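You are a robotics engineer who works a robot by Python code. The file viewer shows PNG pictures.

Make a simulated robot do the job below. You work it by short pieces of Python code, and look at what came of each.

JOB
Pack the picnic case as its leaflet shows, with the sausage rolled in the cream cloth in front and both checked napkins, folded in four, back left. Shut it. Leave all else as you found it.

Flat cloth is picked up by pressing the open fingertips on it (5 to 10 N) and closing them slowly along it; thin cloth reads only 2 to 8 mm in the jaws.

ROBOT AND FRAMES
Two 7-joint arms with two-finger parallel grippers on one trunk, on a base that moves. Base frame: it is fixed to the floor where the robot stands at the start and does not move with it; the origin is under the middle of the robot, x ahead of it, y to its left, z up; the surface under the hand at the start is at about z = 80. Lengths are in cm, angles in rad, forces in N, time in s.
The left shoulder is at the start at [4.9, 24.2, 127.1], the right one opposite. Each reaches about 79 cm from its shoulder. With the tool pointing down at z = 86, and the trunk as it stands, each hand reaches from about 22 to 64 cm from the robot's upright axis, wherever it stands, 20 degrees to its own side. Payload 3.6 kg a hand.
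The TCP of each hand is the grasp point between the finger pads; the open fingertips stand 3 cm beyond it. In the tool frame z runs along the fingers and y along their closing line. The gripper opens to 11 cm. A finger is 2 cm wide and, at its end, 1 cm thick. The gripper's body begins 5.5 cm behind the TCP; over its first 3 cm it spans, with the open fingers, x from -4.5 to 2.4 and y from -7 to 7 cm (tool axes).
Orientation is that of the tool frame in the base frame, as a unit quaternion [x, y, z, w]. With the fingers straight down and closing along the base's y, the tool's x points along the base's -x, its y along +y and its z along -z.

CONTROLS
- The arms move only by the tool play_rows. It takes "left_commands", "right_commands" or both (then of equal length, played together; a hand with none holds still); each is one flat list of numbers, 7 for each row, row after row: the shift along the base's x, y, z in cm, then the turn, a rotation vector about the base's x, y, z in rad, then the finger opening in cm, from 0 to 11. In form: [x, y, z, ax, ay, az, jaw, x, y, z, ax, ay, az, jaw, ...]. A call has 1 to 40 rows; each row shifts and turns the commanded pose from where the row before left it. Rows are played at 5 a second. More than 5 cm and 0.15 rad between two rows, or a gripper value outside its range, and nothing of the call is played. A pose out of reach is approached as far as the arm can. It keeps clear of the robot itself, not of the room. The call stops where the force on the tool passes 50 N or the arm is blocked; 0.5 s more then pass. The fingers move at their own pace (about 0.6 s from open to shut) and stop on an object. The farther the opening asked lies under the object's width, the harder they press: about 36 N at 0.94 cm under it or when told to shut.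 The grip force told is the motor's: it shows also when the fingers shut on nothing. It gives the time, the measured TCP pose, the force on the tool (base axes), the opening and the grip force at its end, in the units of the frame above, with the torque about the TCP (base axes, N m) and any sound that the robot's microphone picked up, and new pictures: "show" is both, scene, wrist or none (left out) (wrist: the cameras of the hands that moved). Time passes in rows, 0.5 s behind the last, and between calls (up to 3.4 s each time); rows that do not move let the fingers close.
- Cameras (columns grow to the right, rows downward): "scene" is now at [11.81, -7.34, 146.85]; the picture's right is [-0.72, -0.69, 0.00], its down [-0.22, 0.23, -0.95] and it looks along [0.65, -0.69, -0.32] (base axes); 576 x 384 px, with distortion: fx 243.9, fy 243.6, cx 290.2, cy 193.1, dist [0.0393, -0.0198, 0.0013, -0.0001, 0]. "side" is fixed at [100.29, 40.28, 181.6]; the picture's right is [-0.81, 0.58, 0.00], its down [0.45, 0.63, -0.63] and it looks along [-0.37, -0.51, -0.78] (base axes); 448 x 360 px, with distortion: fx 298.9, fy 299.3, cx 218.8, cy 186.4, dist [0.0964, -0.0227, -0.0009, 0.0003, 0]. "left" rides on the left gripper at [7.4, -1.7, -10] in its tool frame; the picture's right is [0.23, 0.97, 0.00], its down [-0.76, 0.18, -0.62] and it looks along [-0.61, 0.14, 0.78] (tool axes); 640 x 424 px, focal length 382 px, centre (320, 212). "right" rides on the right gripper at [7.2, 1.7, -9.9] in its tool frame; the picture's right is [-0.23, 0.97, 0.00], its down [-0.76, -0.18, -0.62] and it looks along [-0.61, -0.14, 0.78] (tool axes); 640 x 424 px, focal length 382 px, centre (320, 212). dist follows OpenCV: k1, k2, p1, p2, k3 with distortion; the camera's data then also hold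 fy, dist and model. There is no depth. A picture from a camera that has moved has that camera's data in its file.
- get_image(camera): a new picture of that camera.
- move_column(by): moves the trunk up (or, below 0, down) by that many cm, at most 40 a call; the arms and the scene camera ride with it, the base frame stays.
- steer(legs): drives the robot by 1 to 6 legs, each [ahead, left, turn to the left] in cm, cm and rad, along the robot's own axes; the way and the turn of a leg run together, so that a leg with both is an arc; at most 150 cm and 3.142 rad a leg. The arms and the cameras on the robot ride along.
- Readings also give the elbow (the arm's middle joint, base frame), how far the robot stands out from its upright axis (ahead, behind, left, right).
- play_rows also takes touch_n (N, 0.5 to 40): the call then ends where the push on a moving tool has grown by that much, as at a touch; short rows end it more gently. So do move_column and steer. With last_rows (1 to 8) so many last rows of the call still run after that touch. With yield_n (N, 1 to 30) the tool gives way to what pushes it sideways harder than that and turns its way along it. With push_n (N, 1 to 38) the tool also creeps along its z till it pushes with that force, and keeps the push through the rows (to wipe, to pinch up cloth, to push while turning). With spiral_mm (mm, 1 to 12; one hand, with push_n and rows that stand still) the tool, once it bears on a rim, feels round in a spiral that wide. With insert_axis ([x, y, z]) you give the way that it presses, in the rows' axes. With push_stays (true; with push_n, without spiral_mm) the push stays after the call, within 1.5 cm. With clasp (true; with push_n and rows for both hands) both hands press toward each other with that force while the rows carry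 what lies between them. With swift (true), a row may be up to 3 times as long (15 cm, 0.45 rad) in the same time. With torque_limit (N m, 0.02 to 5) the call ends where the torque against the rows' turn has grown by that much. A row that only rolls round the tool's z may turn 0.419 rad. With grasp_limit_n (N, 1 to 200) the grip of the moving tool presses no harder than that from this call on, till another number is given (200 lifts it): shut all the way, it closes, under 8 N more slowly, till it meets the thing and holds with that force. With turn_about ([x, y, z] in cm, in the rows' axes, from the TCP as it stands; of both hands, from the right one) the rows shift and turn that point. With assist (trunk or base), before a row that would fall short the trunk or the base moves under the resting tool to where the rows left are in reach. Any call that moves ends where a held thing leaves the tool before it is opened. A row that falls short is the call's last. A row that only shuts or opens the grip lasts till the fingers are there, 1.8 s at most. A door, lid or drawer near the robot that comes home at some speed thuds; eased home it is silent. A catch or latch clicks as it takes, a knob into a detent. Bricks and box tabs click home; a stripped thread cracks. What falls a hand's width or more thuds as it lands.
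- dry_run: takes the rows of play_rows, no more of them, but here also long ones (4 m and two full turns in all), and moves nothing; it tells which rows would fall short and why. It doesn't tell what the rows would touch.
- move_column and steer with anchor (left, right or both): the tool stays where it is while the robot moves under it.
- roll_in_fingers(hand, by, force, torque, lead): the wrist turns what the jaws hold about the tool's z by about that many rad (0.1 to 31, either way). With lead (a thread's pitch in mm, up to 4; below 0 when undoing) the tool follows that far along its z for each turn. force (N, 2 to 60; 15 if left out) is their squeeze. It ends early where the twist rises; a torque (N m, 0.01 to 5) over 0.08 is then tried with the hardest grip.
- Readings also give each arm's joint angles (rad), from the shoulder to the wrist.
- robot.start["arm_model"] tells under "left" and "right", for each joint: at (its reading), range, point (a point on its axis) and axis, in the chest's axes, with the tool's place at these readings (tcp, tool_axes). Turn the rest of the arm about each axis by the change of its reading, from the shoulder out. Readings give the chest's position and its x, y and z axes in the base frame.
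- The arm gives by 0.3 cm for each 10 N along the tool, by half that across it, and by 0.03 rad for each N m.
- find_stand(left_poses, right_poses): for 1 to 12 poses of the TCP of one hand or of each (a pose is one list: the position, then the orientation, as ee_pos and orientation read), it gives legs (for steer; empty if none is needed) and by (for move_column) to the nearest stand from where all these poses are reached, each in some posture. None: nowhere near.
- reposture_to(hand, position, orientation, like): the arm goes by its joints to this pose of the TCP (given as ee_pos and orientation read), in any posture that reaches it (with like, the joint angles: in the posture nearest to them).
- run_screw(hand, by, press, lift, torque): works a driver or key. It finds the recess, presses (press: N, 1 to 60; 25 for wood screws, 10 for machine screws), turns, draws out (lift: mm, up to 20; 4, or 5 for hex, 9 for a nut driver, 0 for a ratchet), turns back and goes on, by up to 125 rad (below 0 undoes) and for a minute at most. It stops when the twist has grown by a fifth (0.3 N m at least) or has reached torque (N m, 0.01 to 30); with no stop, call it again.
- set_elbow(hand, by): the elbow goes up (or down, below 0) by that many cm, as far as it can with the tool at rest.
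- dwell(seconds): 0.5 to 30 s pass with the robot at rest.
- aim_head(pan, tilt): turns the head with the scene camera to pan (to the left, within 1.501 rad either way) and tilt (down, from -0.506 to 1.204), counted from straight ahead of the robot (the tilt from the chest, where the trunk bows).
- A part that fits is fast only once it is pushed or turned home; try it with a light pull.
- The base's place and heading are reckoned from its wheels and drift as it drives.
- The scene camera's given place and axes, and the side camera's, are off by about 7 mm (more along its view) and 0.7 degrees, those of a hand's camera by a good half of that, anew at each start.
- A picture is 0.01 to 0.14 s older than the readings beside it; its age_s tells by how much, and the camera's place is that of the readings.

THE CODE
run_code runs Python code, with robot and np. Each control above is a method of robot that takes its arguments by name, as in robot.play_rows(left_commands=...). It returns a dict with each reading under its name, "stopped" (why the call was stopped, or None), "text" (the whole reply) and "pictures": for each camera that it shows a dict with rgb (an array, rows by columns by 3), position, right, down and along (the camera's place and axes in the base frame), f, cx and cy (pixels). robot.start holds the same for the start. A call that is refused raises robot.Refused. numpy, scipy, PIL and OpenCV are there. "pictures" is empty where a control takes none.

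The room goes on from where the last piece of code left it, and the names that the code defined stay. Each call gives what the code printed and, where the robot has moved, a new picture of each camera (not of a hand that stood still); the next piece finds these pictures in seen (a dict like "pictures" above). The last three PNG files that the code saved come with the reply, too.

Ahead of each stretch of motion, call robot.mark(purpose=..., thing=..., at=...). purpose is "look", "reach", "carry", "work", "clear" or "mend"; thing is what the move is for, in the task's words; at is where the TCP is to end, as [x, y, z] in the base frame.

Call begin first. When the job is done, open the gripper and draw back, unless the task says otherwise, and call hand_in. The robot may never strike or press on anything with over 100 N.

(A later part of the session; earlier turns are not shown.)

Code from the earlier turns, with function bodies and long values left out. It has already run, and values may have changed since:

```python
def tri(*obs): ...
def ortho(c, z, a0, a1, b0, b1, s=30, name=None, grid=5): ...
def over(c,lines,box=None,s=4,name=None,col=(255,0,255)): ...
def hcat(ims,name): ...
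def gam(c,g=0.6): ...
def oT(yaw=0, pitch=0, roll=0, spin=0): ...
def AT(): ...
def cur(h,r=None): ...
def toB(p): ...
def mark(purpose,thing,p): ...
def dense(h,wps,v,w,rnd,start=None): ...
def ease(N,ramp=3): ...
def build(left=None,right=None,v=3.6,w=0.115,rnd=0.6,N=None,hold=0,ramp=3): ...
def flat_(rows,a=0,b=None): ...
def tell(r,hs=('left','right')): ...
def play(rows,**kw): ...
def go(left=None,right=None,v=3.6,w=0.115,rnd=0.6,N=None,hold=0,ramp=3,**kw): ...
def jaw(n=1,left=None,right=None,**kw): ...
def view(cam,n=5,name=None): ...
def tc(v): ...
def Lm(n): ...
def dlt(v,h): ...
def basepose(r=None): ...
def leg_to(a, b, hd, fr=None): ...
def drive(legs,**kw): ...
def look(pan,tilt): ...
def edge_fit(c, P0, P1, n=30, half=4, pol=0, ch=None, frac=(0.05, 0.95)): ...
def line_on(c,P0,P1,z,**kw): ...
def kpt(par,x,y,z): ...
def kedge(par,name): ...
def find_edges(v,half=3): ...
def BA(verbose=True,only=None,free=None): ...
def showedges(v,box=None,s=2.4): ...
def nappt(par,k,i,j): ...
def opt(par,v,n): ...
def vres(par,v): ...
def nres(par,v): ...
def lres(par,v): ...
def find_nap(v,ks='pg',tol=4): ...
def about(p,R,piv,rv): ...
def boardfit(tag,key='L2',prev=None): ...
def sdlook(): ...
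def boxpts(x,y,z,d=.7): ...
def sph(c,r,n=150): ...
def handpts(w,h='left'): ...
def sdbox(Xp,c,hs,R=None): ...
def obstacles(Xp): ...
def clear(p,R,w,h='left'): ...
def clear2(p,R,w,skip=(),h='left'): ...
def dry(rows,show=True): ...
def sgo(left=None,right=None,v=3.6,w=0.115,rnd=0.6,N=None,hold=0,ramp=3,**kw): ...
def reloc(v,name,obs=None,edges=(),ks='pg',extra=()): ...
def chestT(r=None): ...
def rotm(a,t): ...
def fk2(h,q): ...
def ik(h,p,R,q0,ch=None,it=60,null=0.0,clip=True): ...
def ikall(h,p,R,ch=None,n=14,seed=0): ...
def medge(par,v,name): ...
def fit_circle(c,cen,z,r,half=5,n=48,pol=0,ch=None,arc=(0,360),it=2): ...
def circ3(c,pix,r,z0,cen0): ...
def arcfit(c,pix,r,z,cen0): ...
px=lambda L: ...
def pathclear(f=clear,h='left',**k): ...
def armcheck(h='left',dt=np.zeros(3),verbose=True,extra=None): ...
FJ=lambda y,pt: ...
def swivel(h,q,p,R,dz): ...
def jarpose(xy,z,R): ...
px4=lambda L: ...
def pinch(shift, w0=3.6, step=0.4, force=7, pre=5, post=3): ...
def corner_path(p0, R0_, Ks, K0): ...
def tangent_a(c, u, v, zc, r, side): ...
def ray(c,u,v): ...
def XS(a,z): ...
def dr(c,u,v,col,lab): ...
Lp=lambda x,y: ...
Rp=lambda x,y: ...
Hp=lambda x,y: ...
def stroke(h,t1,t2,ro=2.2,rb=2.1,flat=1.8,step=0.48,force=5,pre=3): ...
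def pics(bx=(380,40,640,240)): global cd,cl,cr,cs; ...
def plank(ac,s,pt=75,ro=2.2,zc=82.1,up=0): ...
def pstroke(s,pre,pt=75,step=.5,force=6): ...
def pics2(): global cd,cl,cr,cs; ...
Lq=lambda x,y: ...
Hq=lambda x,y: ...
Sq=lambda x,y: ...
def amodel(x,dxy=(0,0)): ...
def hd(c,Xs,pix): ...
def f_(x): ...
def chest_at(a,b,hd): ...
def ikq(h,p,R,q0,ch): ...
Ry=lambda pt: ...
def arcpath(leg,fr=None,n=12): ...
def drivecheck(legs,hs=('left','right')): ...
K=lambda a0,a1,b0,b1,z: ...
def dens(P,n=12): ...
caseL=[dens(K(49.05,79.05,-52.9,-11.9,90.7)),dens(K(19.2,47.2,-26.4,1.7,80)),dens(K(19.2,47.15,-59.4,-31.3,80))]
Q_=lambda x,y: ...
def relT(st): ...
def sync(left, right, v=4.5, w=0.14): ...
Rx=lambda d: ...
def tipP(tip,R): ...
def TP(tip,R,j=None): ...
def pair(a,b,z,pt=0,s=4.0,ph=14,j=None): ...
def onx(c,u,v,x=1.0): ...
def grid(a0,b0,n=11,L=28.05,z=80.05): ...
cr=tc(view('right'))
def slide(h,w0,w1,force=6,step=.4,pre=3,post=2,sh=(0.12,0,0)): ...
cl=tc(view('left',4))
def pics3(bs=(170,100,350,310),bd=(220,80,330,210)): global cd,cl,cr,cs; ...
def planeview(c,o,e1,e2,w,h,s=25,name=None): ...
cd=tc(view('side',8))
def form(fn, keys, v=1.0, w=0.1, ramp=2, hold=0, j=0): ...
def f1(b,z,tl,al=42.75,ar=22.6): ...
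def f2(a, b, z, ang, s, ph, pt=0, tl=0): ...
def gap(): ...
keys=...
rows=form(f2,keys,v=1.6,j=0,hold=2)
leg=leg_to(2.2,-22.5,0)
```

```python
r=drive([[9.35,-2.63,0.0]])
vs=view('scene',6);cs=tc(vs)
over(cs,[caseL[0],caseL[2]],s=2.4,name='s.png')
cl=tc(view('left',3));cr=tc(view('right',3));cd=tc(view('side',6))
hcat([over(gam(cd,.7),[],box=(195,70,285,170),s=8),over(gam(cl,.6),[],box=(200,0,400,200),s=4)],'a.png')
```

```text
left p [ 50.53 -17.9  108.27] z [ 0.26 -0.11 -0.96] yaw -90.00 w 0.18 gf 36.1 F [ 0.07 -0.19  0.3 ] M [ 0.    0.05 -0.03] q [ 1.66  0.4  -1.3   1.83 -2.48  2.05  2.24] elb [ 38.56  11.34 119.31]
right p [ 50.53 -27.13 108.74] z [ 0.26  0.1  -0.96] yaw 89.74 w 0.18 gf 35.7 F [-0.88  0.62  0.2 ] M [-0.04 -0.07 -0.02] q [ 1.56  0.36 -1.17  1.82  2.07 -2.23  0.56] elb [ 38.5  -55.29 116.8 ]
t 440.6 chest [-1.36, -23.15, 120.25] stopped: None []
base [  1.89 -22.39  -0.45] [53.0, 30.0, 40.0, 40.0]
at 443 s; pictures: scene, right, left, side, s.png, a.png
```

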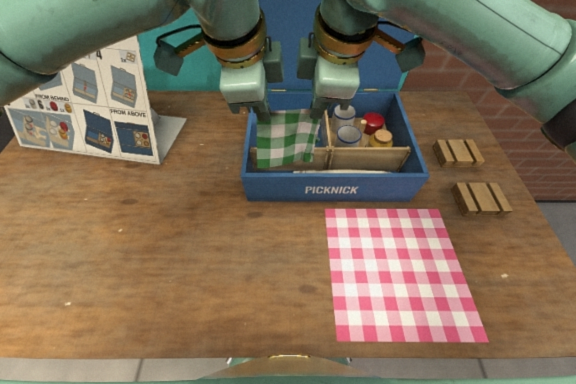

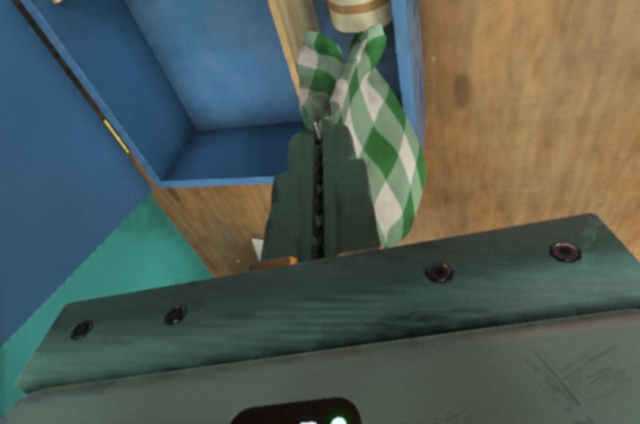

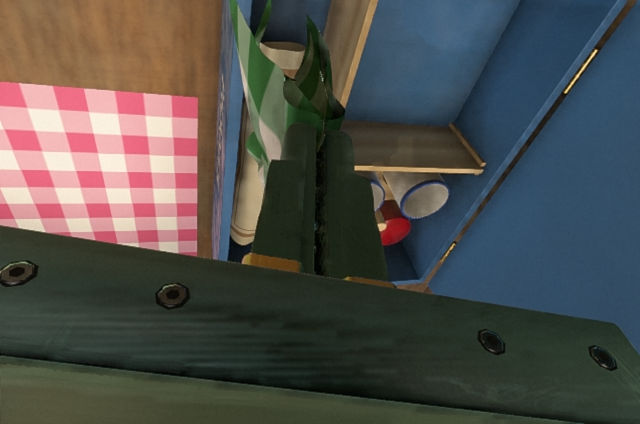

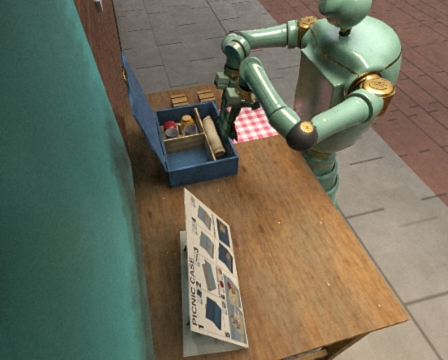

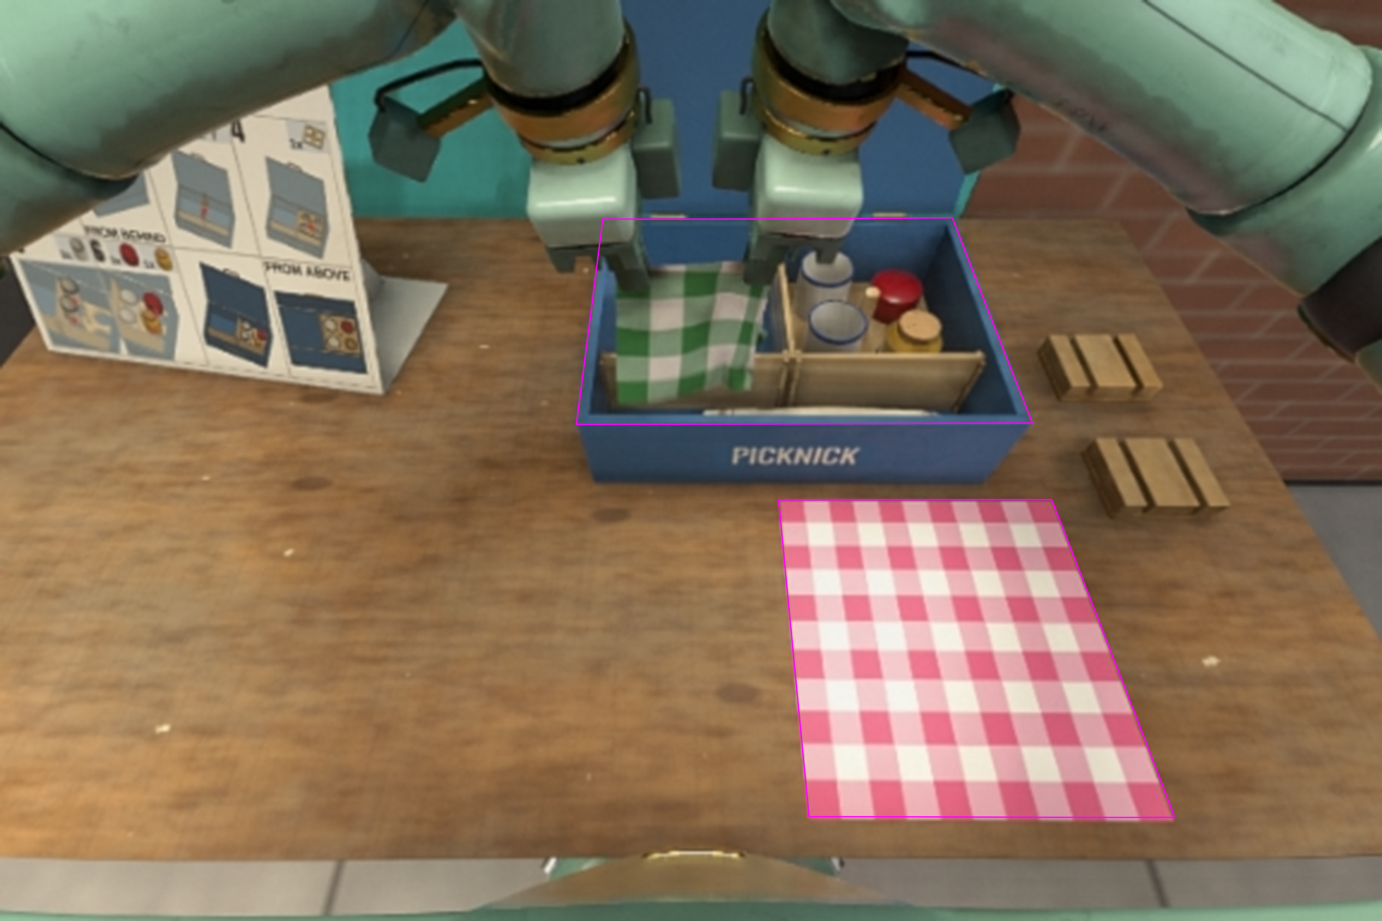

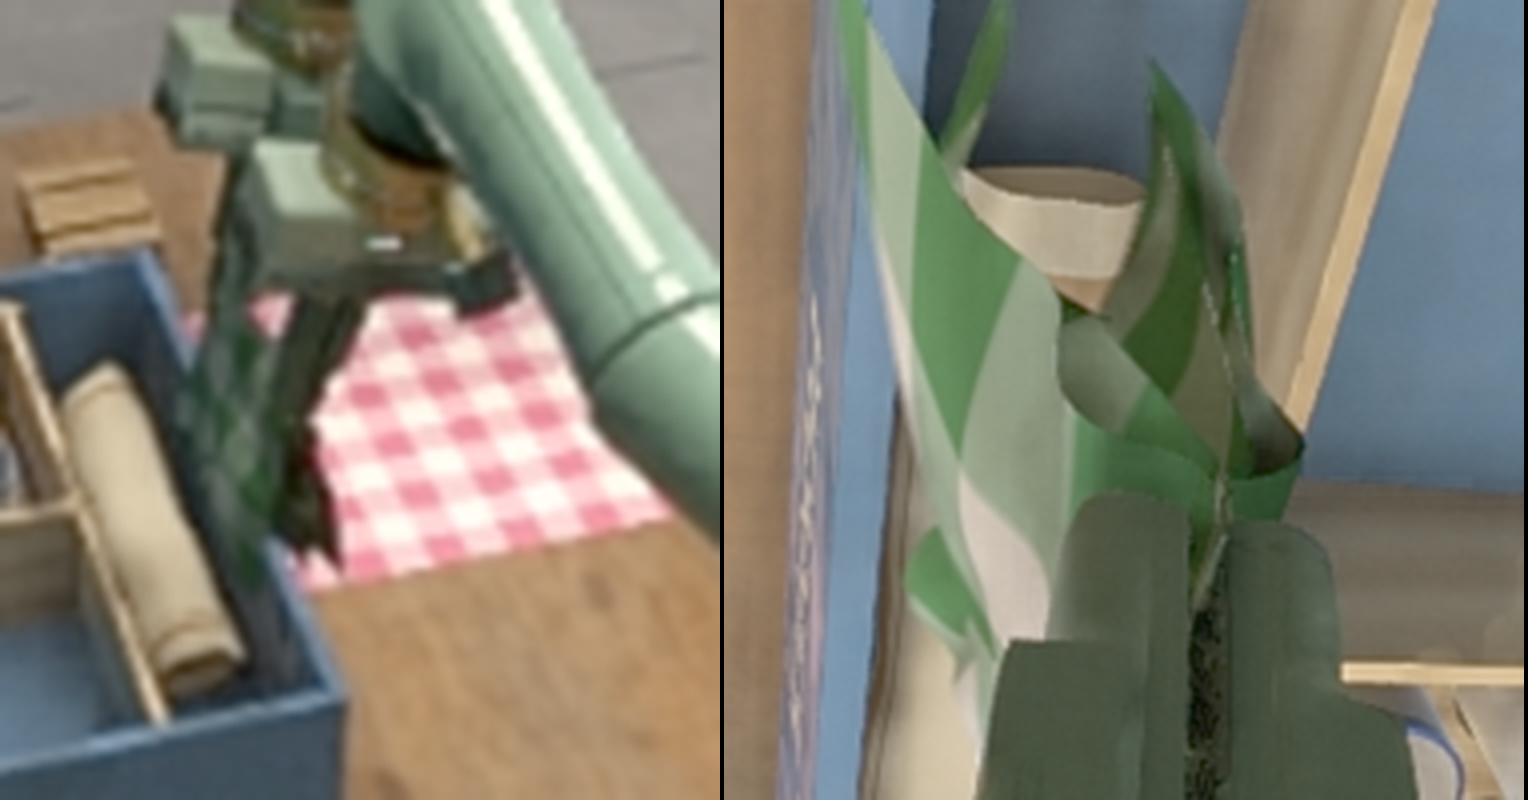

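```python
reloc(vs,'H32',obs={'kFLt':(578/2.4,425/2.4),'kFRt':(1032/2.4,423/2.4),'pFR':(1052/2.4,499/2.4)},edges=[('oF',.05,.95),('bF',.05,.95),('iF',.05,.95)],ks='p')
cs=tc(vs);cl=tc(view('left',2));cr=tc(view('right',2));cd=tc(view('side',4))
print('near outer corner',tri((cs,618/2.4,403/2.4),(cd,195+340/8,70+572/8)))
print('far corner',tri((cl,200+(1152-724)/4,60/4),(cd,195+245/8,70+595/8)))
print('crease corner',tri((cs,750/2.4,388/2.4),(cr,378,25)))
pl,Rl=cur('left');pr,Rr=cur('right');tl_=pl+3*Rl.as_matrix()[:,2];tr_=pr+3*Rr.as_matrix()[:,2];print(tl_,tr_)
c0=(tl_+tr_)/2
keys=[(c0[0],c0[1],105.5,90,4.27,6,15),(66,-22.4,105.5,90,4.27,6,25),(74.3,-22.4,102.5,90,4.27,6,28),(75.8,-22.4,96,90,4.27,6,28),(75.7,-22.4,94.2,90,4.27,6,28)]
keys2=[(75.7,-22.4,94.2,90,4.27,6,28),(74.6,-22.4,92.2,90,4.27,6,27),(71.6,-22.4,90.0,90,4.27,6,22),(67.8,-22.4,86.5,90,4.27,6,15),(64.4,-22.4,83.3,90,4.27,6,9),(63.2,-22.4,82.4,90,4.27,6,8)]
rows=form(f2,keys+keys2[1:],v=1.6);print(dry(rows),gap().min(),pathclear(h='left',w=2),pathclear(h='right',a=('right',),w=2))
for h in('left','right'): print(min((x[1],x[2]) for x in armcheck(h,verbose=False)))
```

```text
cost 4.0
('D', 6) [ 0.32 -0.23] 1.81
H32  rms 0.50 [] oF:-0.3 bF:-0.1 iF:0.2
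{'p': 14} base [  1.93 -22.33  -0.48]
near outer corner (array([ 48.24, -16.35,  95.19]), [0.3, 0.3])
far corner (array([ 53.27, -17.23,  94.24]), [0.15, 0.15])
crease corner (array([ 50.66, -27.24,  94.03]), [0.18, 0.18])
[ 51.35 -18.21 105.39] [ 51.36 -26.78 105.86]
dry(32): every row is in reach
True 1.5 (0.5, 'body', 'div') (0.7, 'fin', 'div')
(np.float64(9.240501934465772), 'case')
(np.float64(9.426844010495234), 'case')
at 447 s; pictures: scene, side
```

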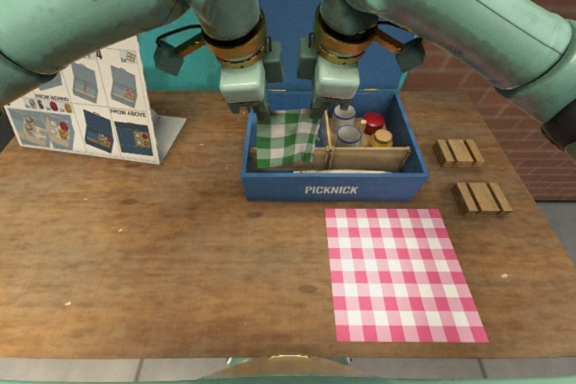

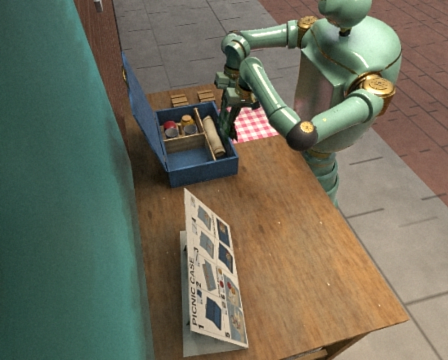

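```python
keys=[(c0[0],c0[1],105.5,90,4.27,6,15),(66,-22.4,105.5,90,4.27,6,24),(74.8,-22.4,103,90,4.27,6,28),(76.7,-22.4,97,90,4.27,6,28),(77.0,-22.4,93.2,90,4.27,6,28)]
rows=form(f2,keys,v=1.8,hold=2);assert dry(rows);print(pathclear(h='left',w=.3),pathclear(h='right',a=('right',),w=.3))
r=play(rows)
pics3(bs=(210,20,380,200),bd=(140,60,260,195))
```

```text
dry(23): left hand would fall short: row 19, 20 (row 19: the arm is stretched; short by 1.4 cm and 0.0 rad; the last pose is in reach with the trunk moved by -15.0 cm; with assist the robot looks for a place from which the rows are in reach)
right hand would fall short: row 19, 21 (row 19: the arm is stretched; short by 1.7 cm and 0.0 rad; the last pose is in reach with the trunk moved by -15.0 cm; with assist the robot looks for a place from which the rows are in reach)
Traceback (most recent call last):
  File "code167", line 2, in <module>
    rows=form(f2,keys,v=1.8,hold=2);assert dry(rows);print(pathclear(h='left',w=.3),pathclear(h='right',a=('right',),w=.3))
                                           ~~~^^^^^^
AssertionError
at 450 s; pictures: scene, side
```

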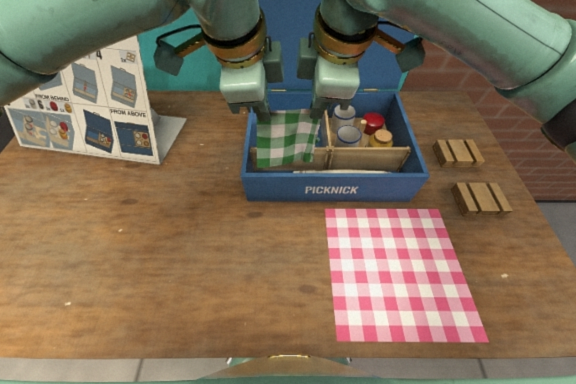

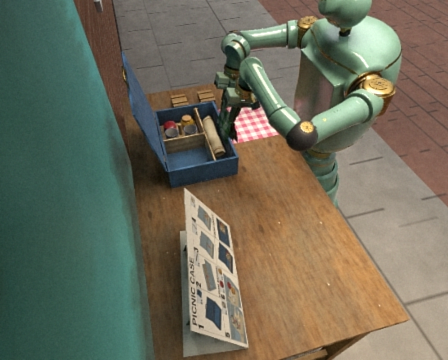

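```python
keys=[(c0[0],c0[1],105.5,90,4.27,6,15),(66,-22.4,105.5,90,4.27,6,28),(74.4,-22.4,103,90,4.27,6,34),(76.3,-22.4,97,90,4.27,6,34),(76.6,-22.4,93.2,90,4.27,6,34)]
keys2=[keys[-1],(75.5,-22.4,91.6,90,4.27,6,32),(72.3,-22.4,89.6,90,4.27,6,26),(68,-22.4,86.2,90,4.27,6,17),(64.2,-22.4,83.2,90,4.27,6,8),(62.5,-22.4,82.4,90,4.27,6,4)]
assert dry(form(f2,keys+keys2[1:],v=1.8));print(pathclear(h='left',w=.3),pathclear(h='right',a=('right',),w=.3))
rows=form(f2,keys,v=1.8,hold=2);assert dry(rows)
r=play(rows)
pics3(bs=(210,20,380,200),bd=(140,60,260,195))
```

```text
dry(30): every row is in reach
(0.8, 'body', 'div') (1.3, 'fin', 'div')
dry(23): every row is in reach
left p [ 74.98 -17.87  95.5 ] z [ 0.55 -0.1  -0.83] yaw -90.43 w 0.22 gf 36.0 F [-0.15 -0.17  0.2 ] M [ 0.02  0.07 -0.02] q [ 1.48 -0.02 -1.35  0.61 -2.48  1.15  1.93] elb [ 39.25  -1.78 113.8 ]
right p [ 74.97 -27.04  96.04] z [ 0.55  0.11 -0.83] yaw 90.02 w 0.22 gf 35.8 F [-1.85  0.89  0.5 ] M [-0.08 -0.13 -0.07] q [ 1.41 -0.06 -1.04  0.6   1.07 -1.24 -0.64] elb [ 38.69 -42.4  112.29]
t 459.0 chest [-1.32, -23.19, 120.29] stopped: None ['left_mean force: [0.08, -0.41, 0.16]', 'right_mean force: [-1.46, 1.66, 0.5]', "left joints allow a turn about the tool's z of: [5.061, -1.222]", "right joints allow a turn about the tool's z of: [3.84, -2.269]"]
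at 459 s; pictures: scene, right, left, side, s.png
```

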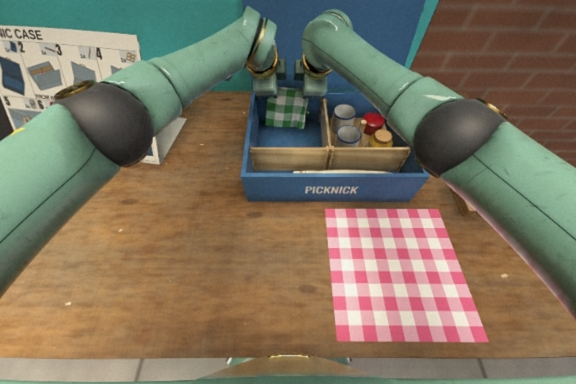

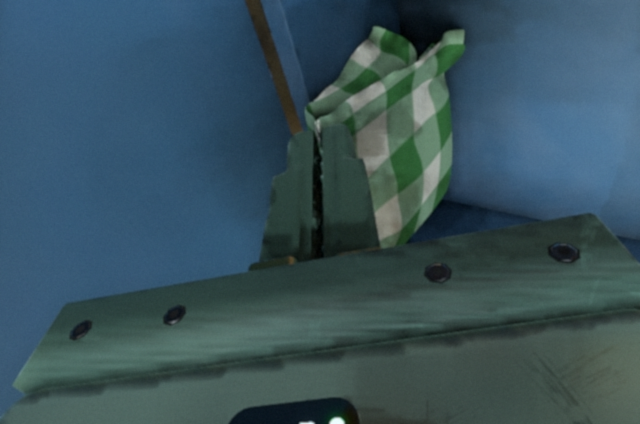

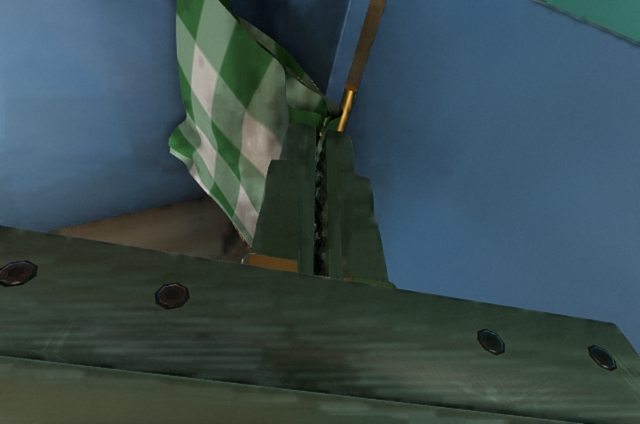

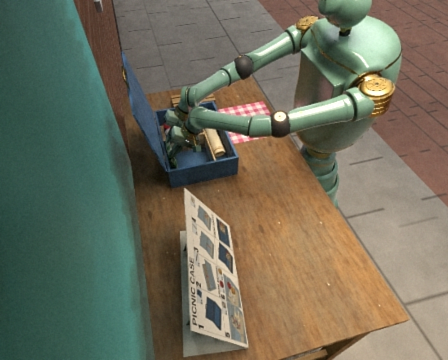

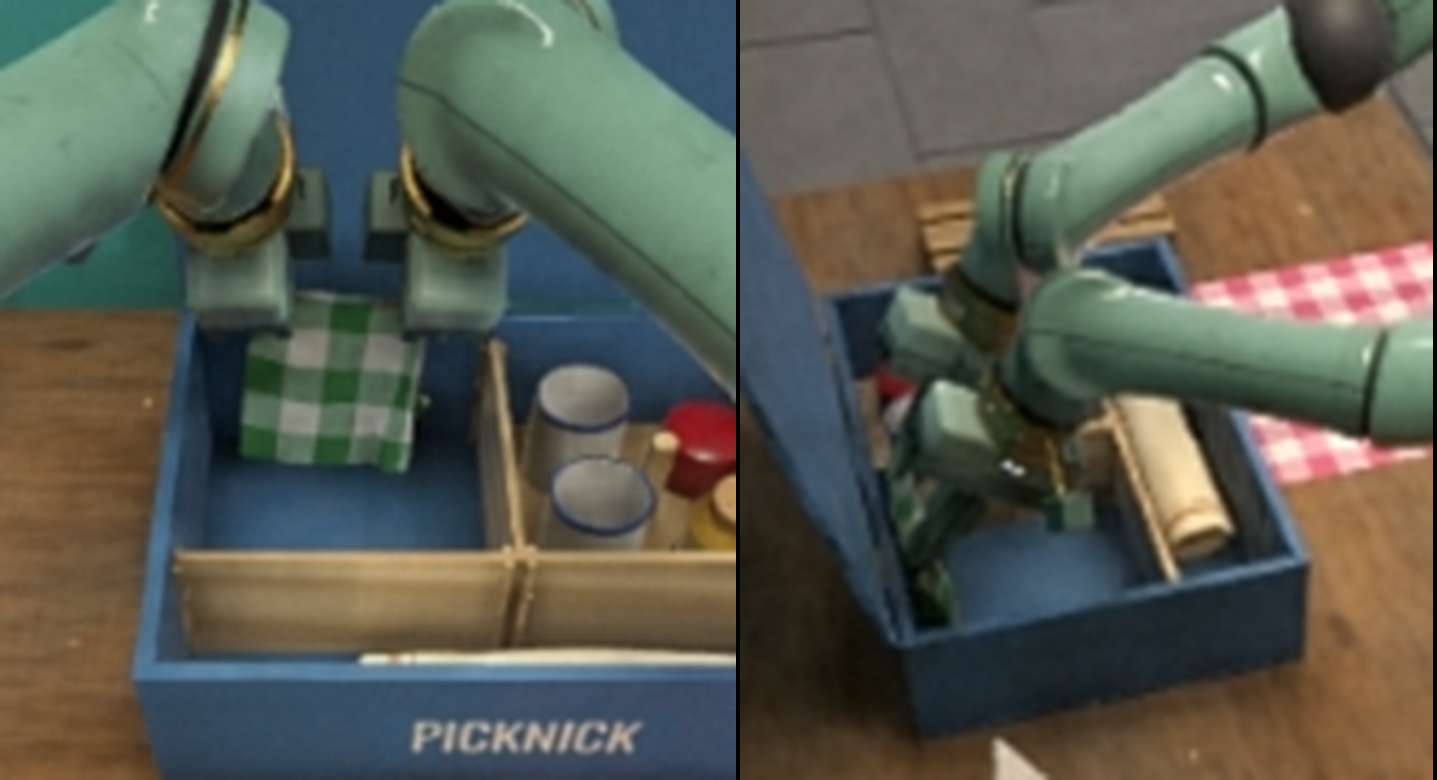

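```python
rows=form(f2,keys2,v=.85,hold=1);assert dry(rows)
r=play(rows,touch_n=6)
pics3(bs=(210,40,380,200),bd=(140,60,260,195))
```

```text
dry(23): every row is in reach
left p [ 62.36 -17.82  85.27] z [ 0.07 -0.11 -0.99] yaw -89.59 w 0.18 gf 36.0 F [ 0.2  -0.24  0.1 ] M [ 0.01 -0.01 -0.01] q [ 1.35  0.09 -1.43  0.83 -2.32  1.53  1.87] elb [ 38.37   1.53 109.6 ]
right p [ 62.33 -27.02  85.8 ] z [ 0.07  0.1  -0.99] yaw 89.82 w 0.18 gf 36.3 F [-0.37  0.39  0.3 ] M [-0.03 -0.06  0.  ] q [ 1.2   0.02 -1.01  0.83  1.43 -1.76 -0.37] elb [ 36.72 -44.8  106.3 ]
t 466.6 chest [-1.31, -23.19, 120.22] stopped: None ["left joints allow a turn about the tool's z of: [4.887, -1.222]", "right joints allow a turn about the tool's z of: [3.491, -2.618]"]
at 467 s; pictures: scene, right, left, side, s.png
```

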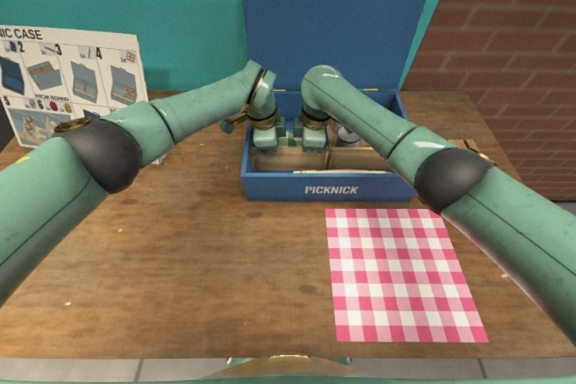

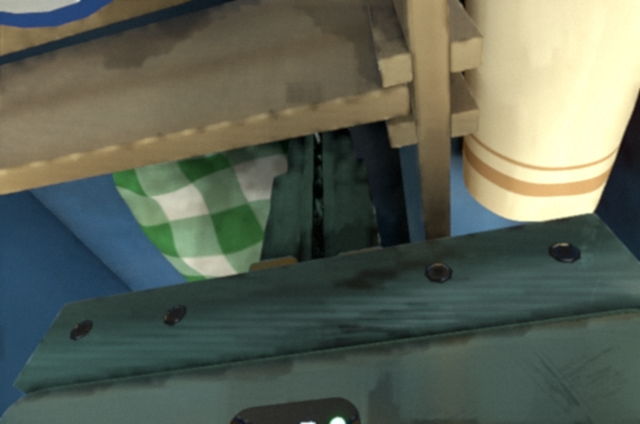

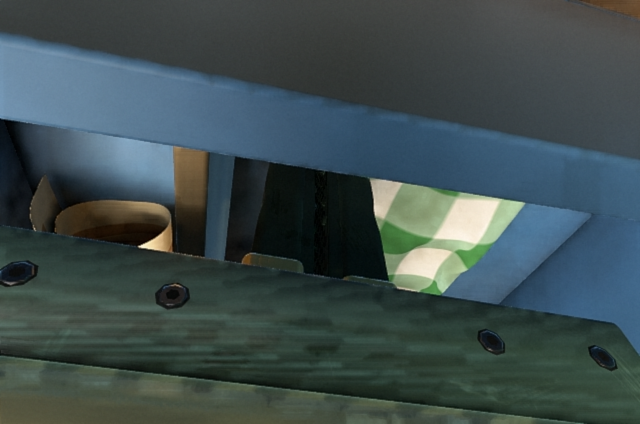

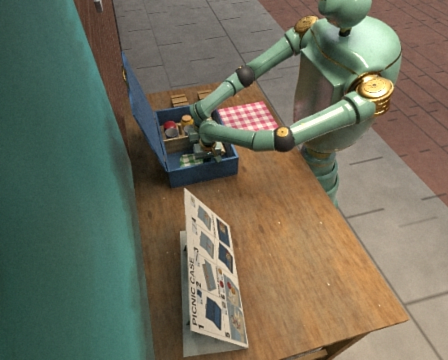

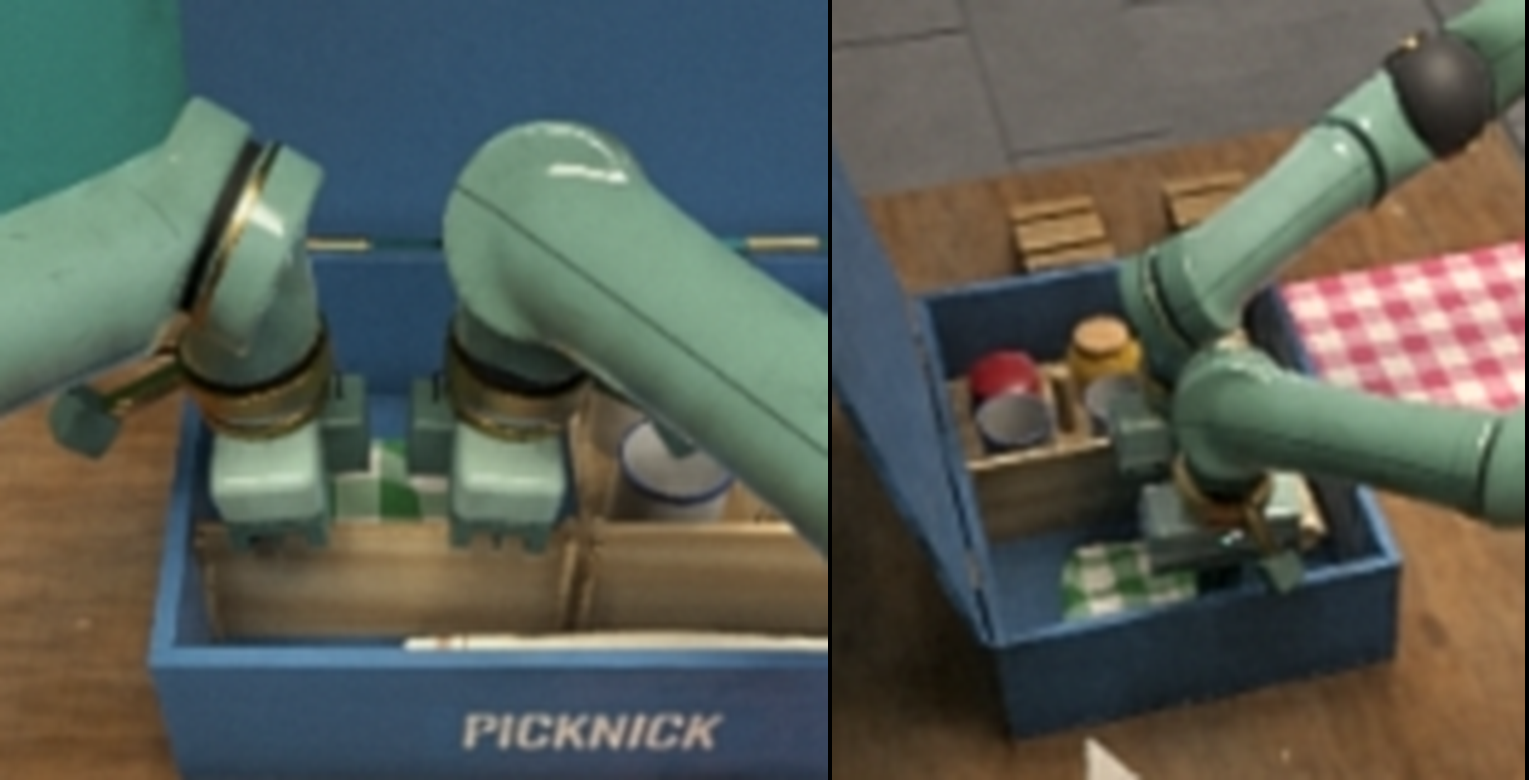

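```python
mark('clear','green napkin',f2(60,-22.4,96,90,5.5,4,4)['left'][0])
r=jaw(1,left=1.9,right=1.9)
keys=[keys2[-1],(62.5,-22.4,86,90,4.35,6,4),(62.3,-22.4,91.5,90,4.5,5,4),(60.5,-22.4,95,90,5.5,4,4)]
rows=form(f2,keys,v=1.6,j=1.9,hold=1);assert dry(rows);print(pathclear(h='left'),pathclear(h='right',a=('right',)))
r=play(rows)
pics3(bs=(210,40,380,200),bd=(140,60,260,195))
hcat([ortho(gam(cl,.7),81.3,56,80,-35,-10,30),ortho(gam(cr,.7),81.7,56,80,-35,-10,30)],'o.png')
```

```text
left p [ 62.29 -17.79  85.19] z [ 0.07 -0.11 -0.99] yaw -89.60 w 1.87 gf 0.0 F [ 0.2  -0.24  0.  ] M [ 0.03  0.02 -0.01] q [ 1.35  0.09 -1.43  0.84 -2.32  1.53  1.87] elb [ 38.38   1.54 109.52]
right p [ 62.32 -27.04  85.76] z [ 0.07  0.1  -0.99] yaw 89.92 w 1.87 gf 0.1 F [-0.28 -0.11  0.2 ] M [ 0.01 -0.03  0.  ] q [ 1.2   0.02 -1.01  0.83  1.43 -1.76 -0.37] elb [ 36.72 -44.8  106.3 ]
t 467.3 chest [-1.31, -23.2, 120.22] stopped: None ['left_mean force: [0.12, -0.23, 0.11]', 'right_mean force: [-0.25, 0.23, 0.23]', "left joints allow a turn about the tool's z of: [4.887, -1.222]", "right joints allow a turn about the tool's z of: [3.491, -2.618]"]
dry(12): every row is in reach
(0.5, 'fin', 'div') (0.5, 'fin', 'div')
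left p [ 60.35 -16.69  97.88] z [ 0.07 -0.07 -0.99] yaw -90.04 w 1.87 gf 0.1 F [ 0.22 -0.02  0.  ] M [-0.    0.03 -0.02] q [ 1.58  0.24 -1.46  1.19 -2.3   1.81  1.94] elb [ 39.64   6.3  116.39]
right p [ 60.3  -28.07  98.4 ] z [ 0.07  0.07 -0.99] yaw 89.91 w 1.87 gf 0.1 F [-0.3  -0.33  0.  ] M [ 0.03 -0.05  0.  ] q [ 1.34  0.14 -0.98  1.18  1.78 -2.22  0.05] elb [ 38.28 -48.58 110.2 ]
t 470.1 chest [-1.31, -23.2, 120.22] stopped: None ["left joints allow a turn about the tool's z of: [5.061, -1.222]", "right joints allow a turn about the tool's z of: [2.967, -2.967]"]
at 470 s; pictures: scene, right, left, side, s.png, o.png
```

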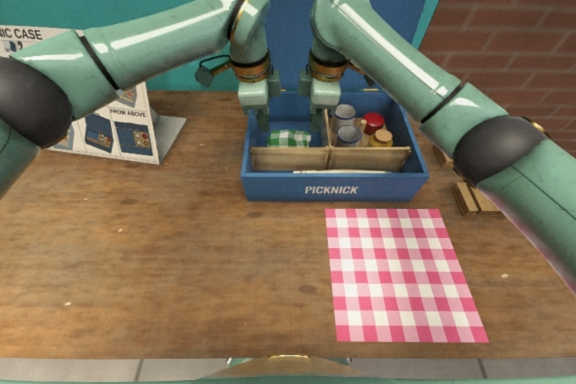

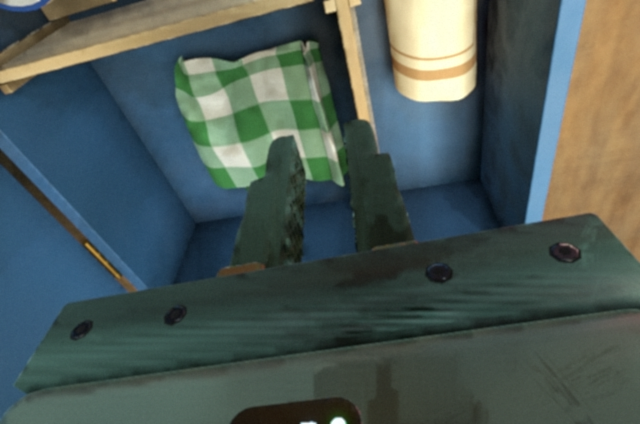

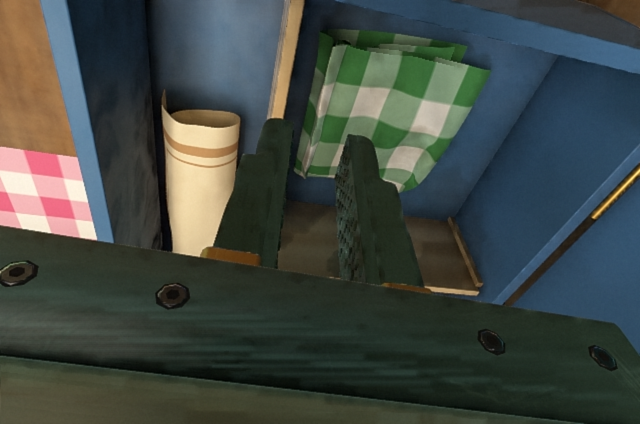

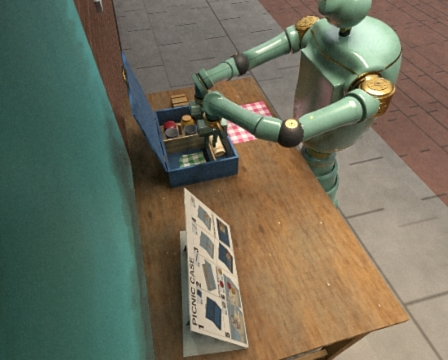

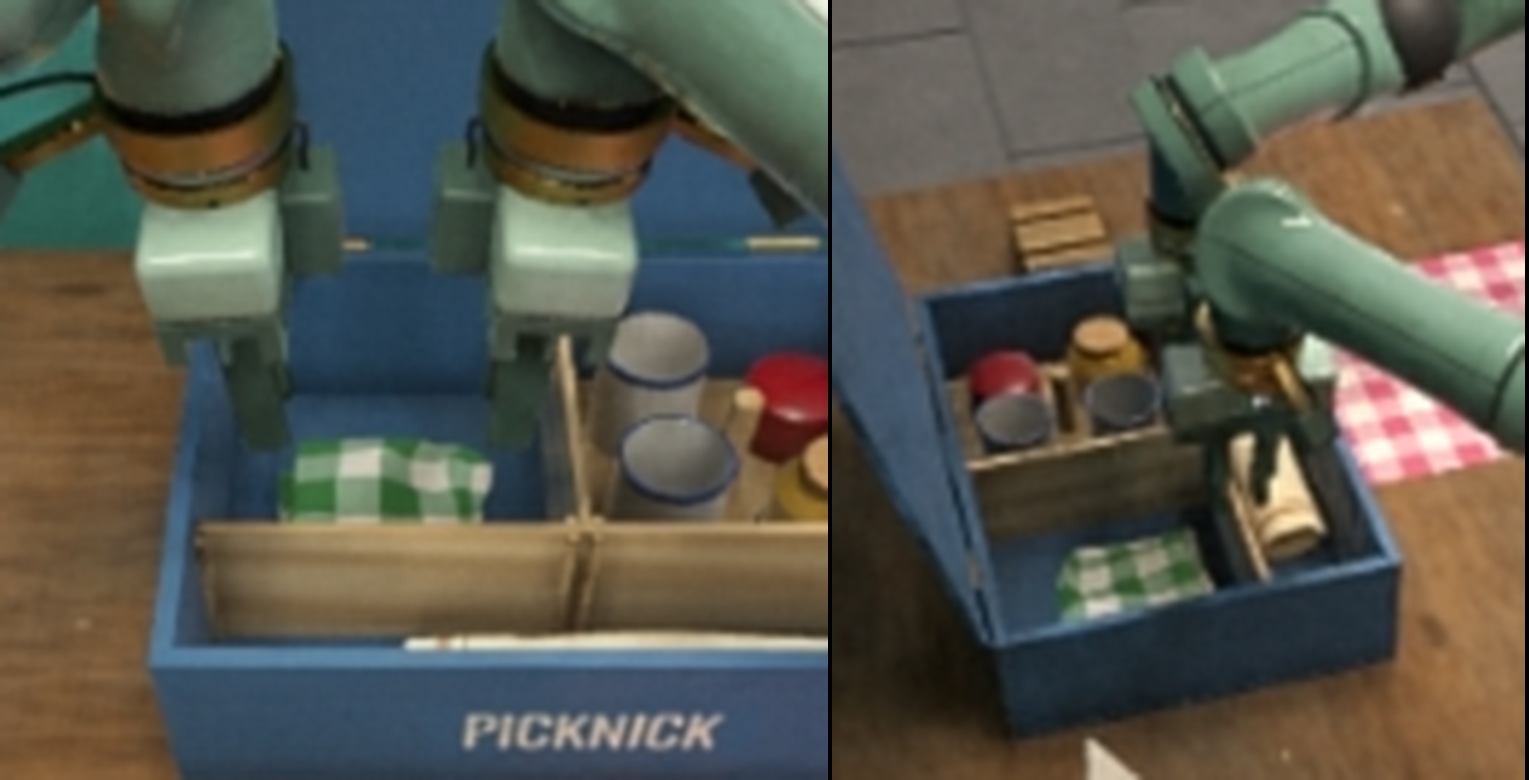

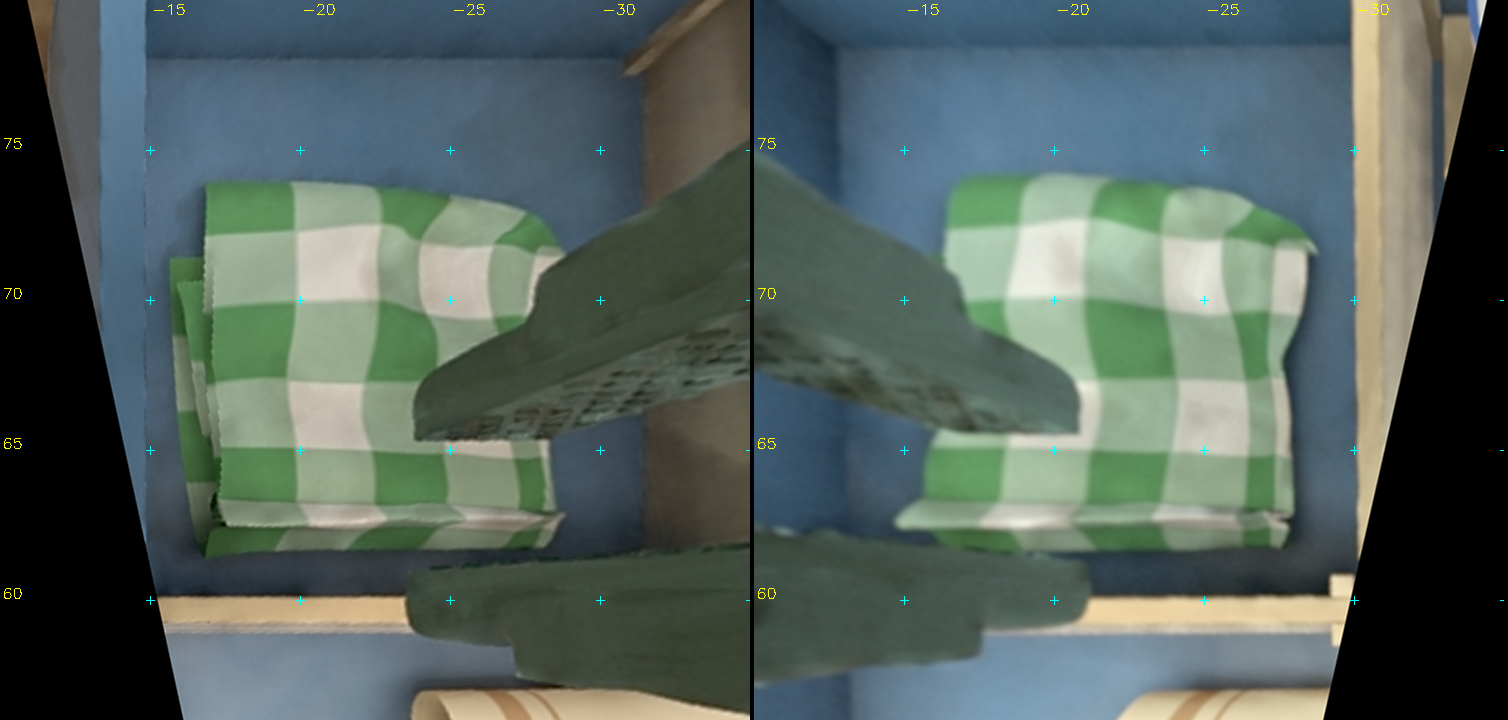

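```python
keys=[(60.5,-22.4,95,90,5.5,4,4),(63.5,-22.3,90,90,4.4,5,7),(64.8,-22.2,85,90,4.2,6,8),(64.7,-22.2,82.5,90,4.2,6,7.5),(63.4,-22.2,81.85,90,4.2,6,4),(61.4,-22.2,81.7,90,4.2,6,0)]
rows=form(f2,keys[:3],v=1.8,j=0.9,ramp=2);ok=dry(rows)
full=form(f2,keys,v=.6,j=0.9);ok&=dry(full);print(gap().min(),pathclear(h='left'),pathclear(h='right',a=('right',)))
assert ok
mark('work','green napkin',f2(*keys[-1])['left'][0])
r=play(rows)
r=play(form(f2,keys[2:],v=.5,j=0.9,ramp=1),touch_n=5)
keys=[keys[-1],(61.7,-22.2,85,90,4.3,6,1),(61.5,-22.4,91.5,90,4.5,5,2),(59.5,-22.4,95,90,5.5,4,3)]
if not r['stopped']:
    rows=form(f2,keys,v=1.6,j=0.9,hold=1);assert dry(rows);r=play(rows)
pics3(bs=(210,40,380,200),bd=(140,60,260,195))
hcat([ortho(gam(cl,.7),81.3,56,80,-35,-10,30),ortho(gam(cr,.7),81.7,56,80,-35,-10,30)],'o.png')
```

```text
dry(9): every row is in reach
dry(30): every row is in reach
1.3 (0.2, 'body', 'div') (0.4, 'fin', 'div')
left p [ 64.37 -17.71  87.81] z [ 0.13 -0.09 -0.99] yaw -89.96 w 1.01 gf 0.1 F [0.06 0.13 0.2 ] M [ 0.    0.02 -0.01] q [ 1.41  0.08 -1.44  0.82 -2.33  1.52  1.86] elb [ 38.85   1.17 111.11]
right p [ 64.41 -26.71  88.28] z [ 0.14  0.11 -0.98] yaw 90.14 w 1.01 gf 0.2 F [-0.34 -0.24 -0.1 ] M [ 0.03 -0.04  0.02] q [ 1.25  0.   -0.99  0.8   1.38 -1.74 -0.4 ] elb [ 37.26 -44.26 107.59]
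t 472.4 chest [-1.31, -23.17, 120.22] stopped: None ["left joints allow a turn about the tool's z of: [4.887, -1.222]", "right joints allow a turn about the tool's z of: [3.491, -2.618]"]
left p [ 61.43 -17.7   84.51] z [ 0.01 -0.11 -0.99] yaw -90.27 w 0.86 gf 0.0 F [-0.15 -0.17  0.  ] M [ 0.03 -0.01 -0.02] q [ 1.35  0.07 -1.45  0.79 -2.27  1.57  1.81] elb [ 38.37   1.01 109.5 ]
right p [ 61.37 -26.73  85.08] z [ 0.    0.11 -0.99] yaw 90.21 w 0.86 gf 0.1 F [ 0.54 -0.01  0.1 ] M [0. 0. 0.] q [ 1.19 -0.02 -0.96  0.76  1.45 -1.82 -0.39] elb [ 36.59 -43.66 106.22]
t 475.6 chest [-1.3, -23.2, 120.22] stopped: None ["left joints allow a turn about the tool's z of: [4.887, -1.396]", "right joints allow a turn about the tool's z of: [3.316, -2.618]"]
dry(12): every row is in reach
left p [ 59.31 -16.61  97.84] z [ 0.05 -0.07 -1.  ] yaw -89.69 w 0.86 gf 0.0 F [-0.04  0.09  0.2 ] M [ 0.02  0.01 -0.01] q [ 1.57  0.26 -1.44  1.23 -2.31  1.85  1.95] elb [ 39.48   6.69 116.08]
right p [ 59.32 -28.08  98.41] z [ 0.05  0.07 -1.  ] yaw 89.95 w 0.86 gf 0.1 F [-0.13  0.06  0.  ] M [-0.01 -0.    0.01] q [ 1.32  0.14 -0.98  1.22  1.83 -2.28  0.11] elb [ 38.13 -48.75 109.81]
t 478.3 chest [-1.28, -23.2, 120.17] stopped: None ["left joints allow a turn about the tool's z of: [5.061, -1.222]", "right joints allow a turn about the tool's z of: [2.967, -3.142]"]
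at 478 s; pictures: scene, right, left, side, s.png, o.png
```

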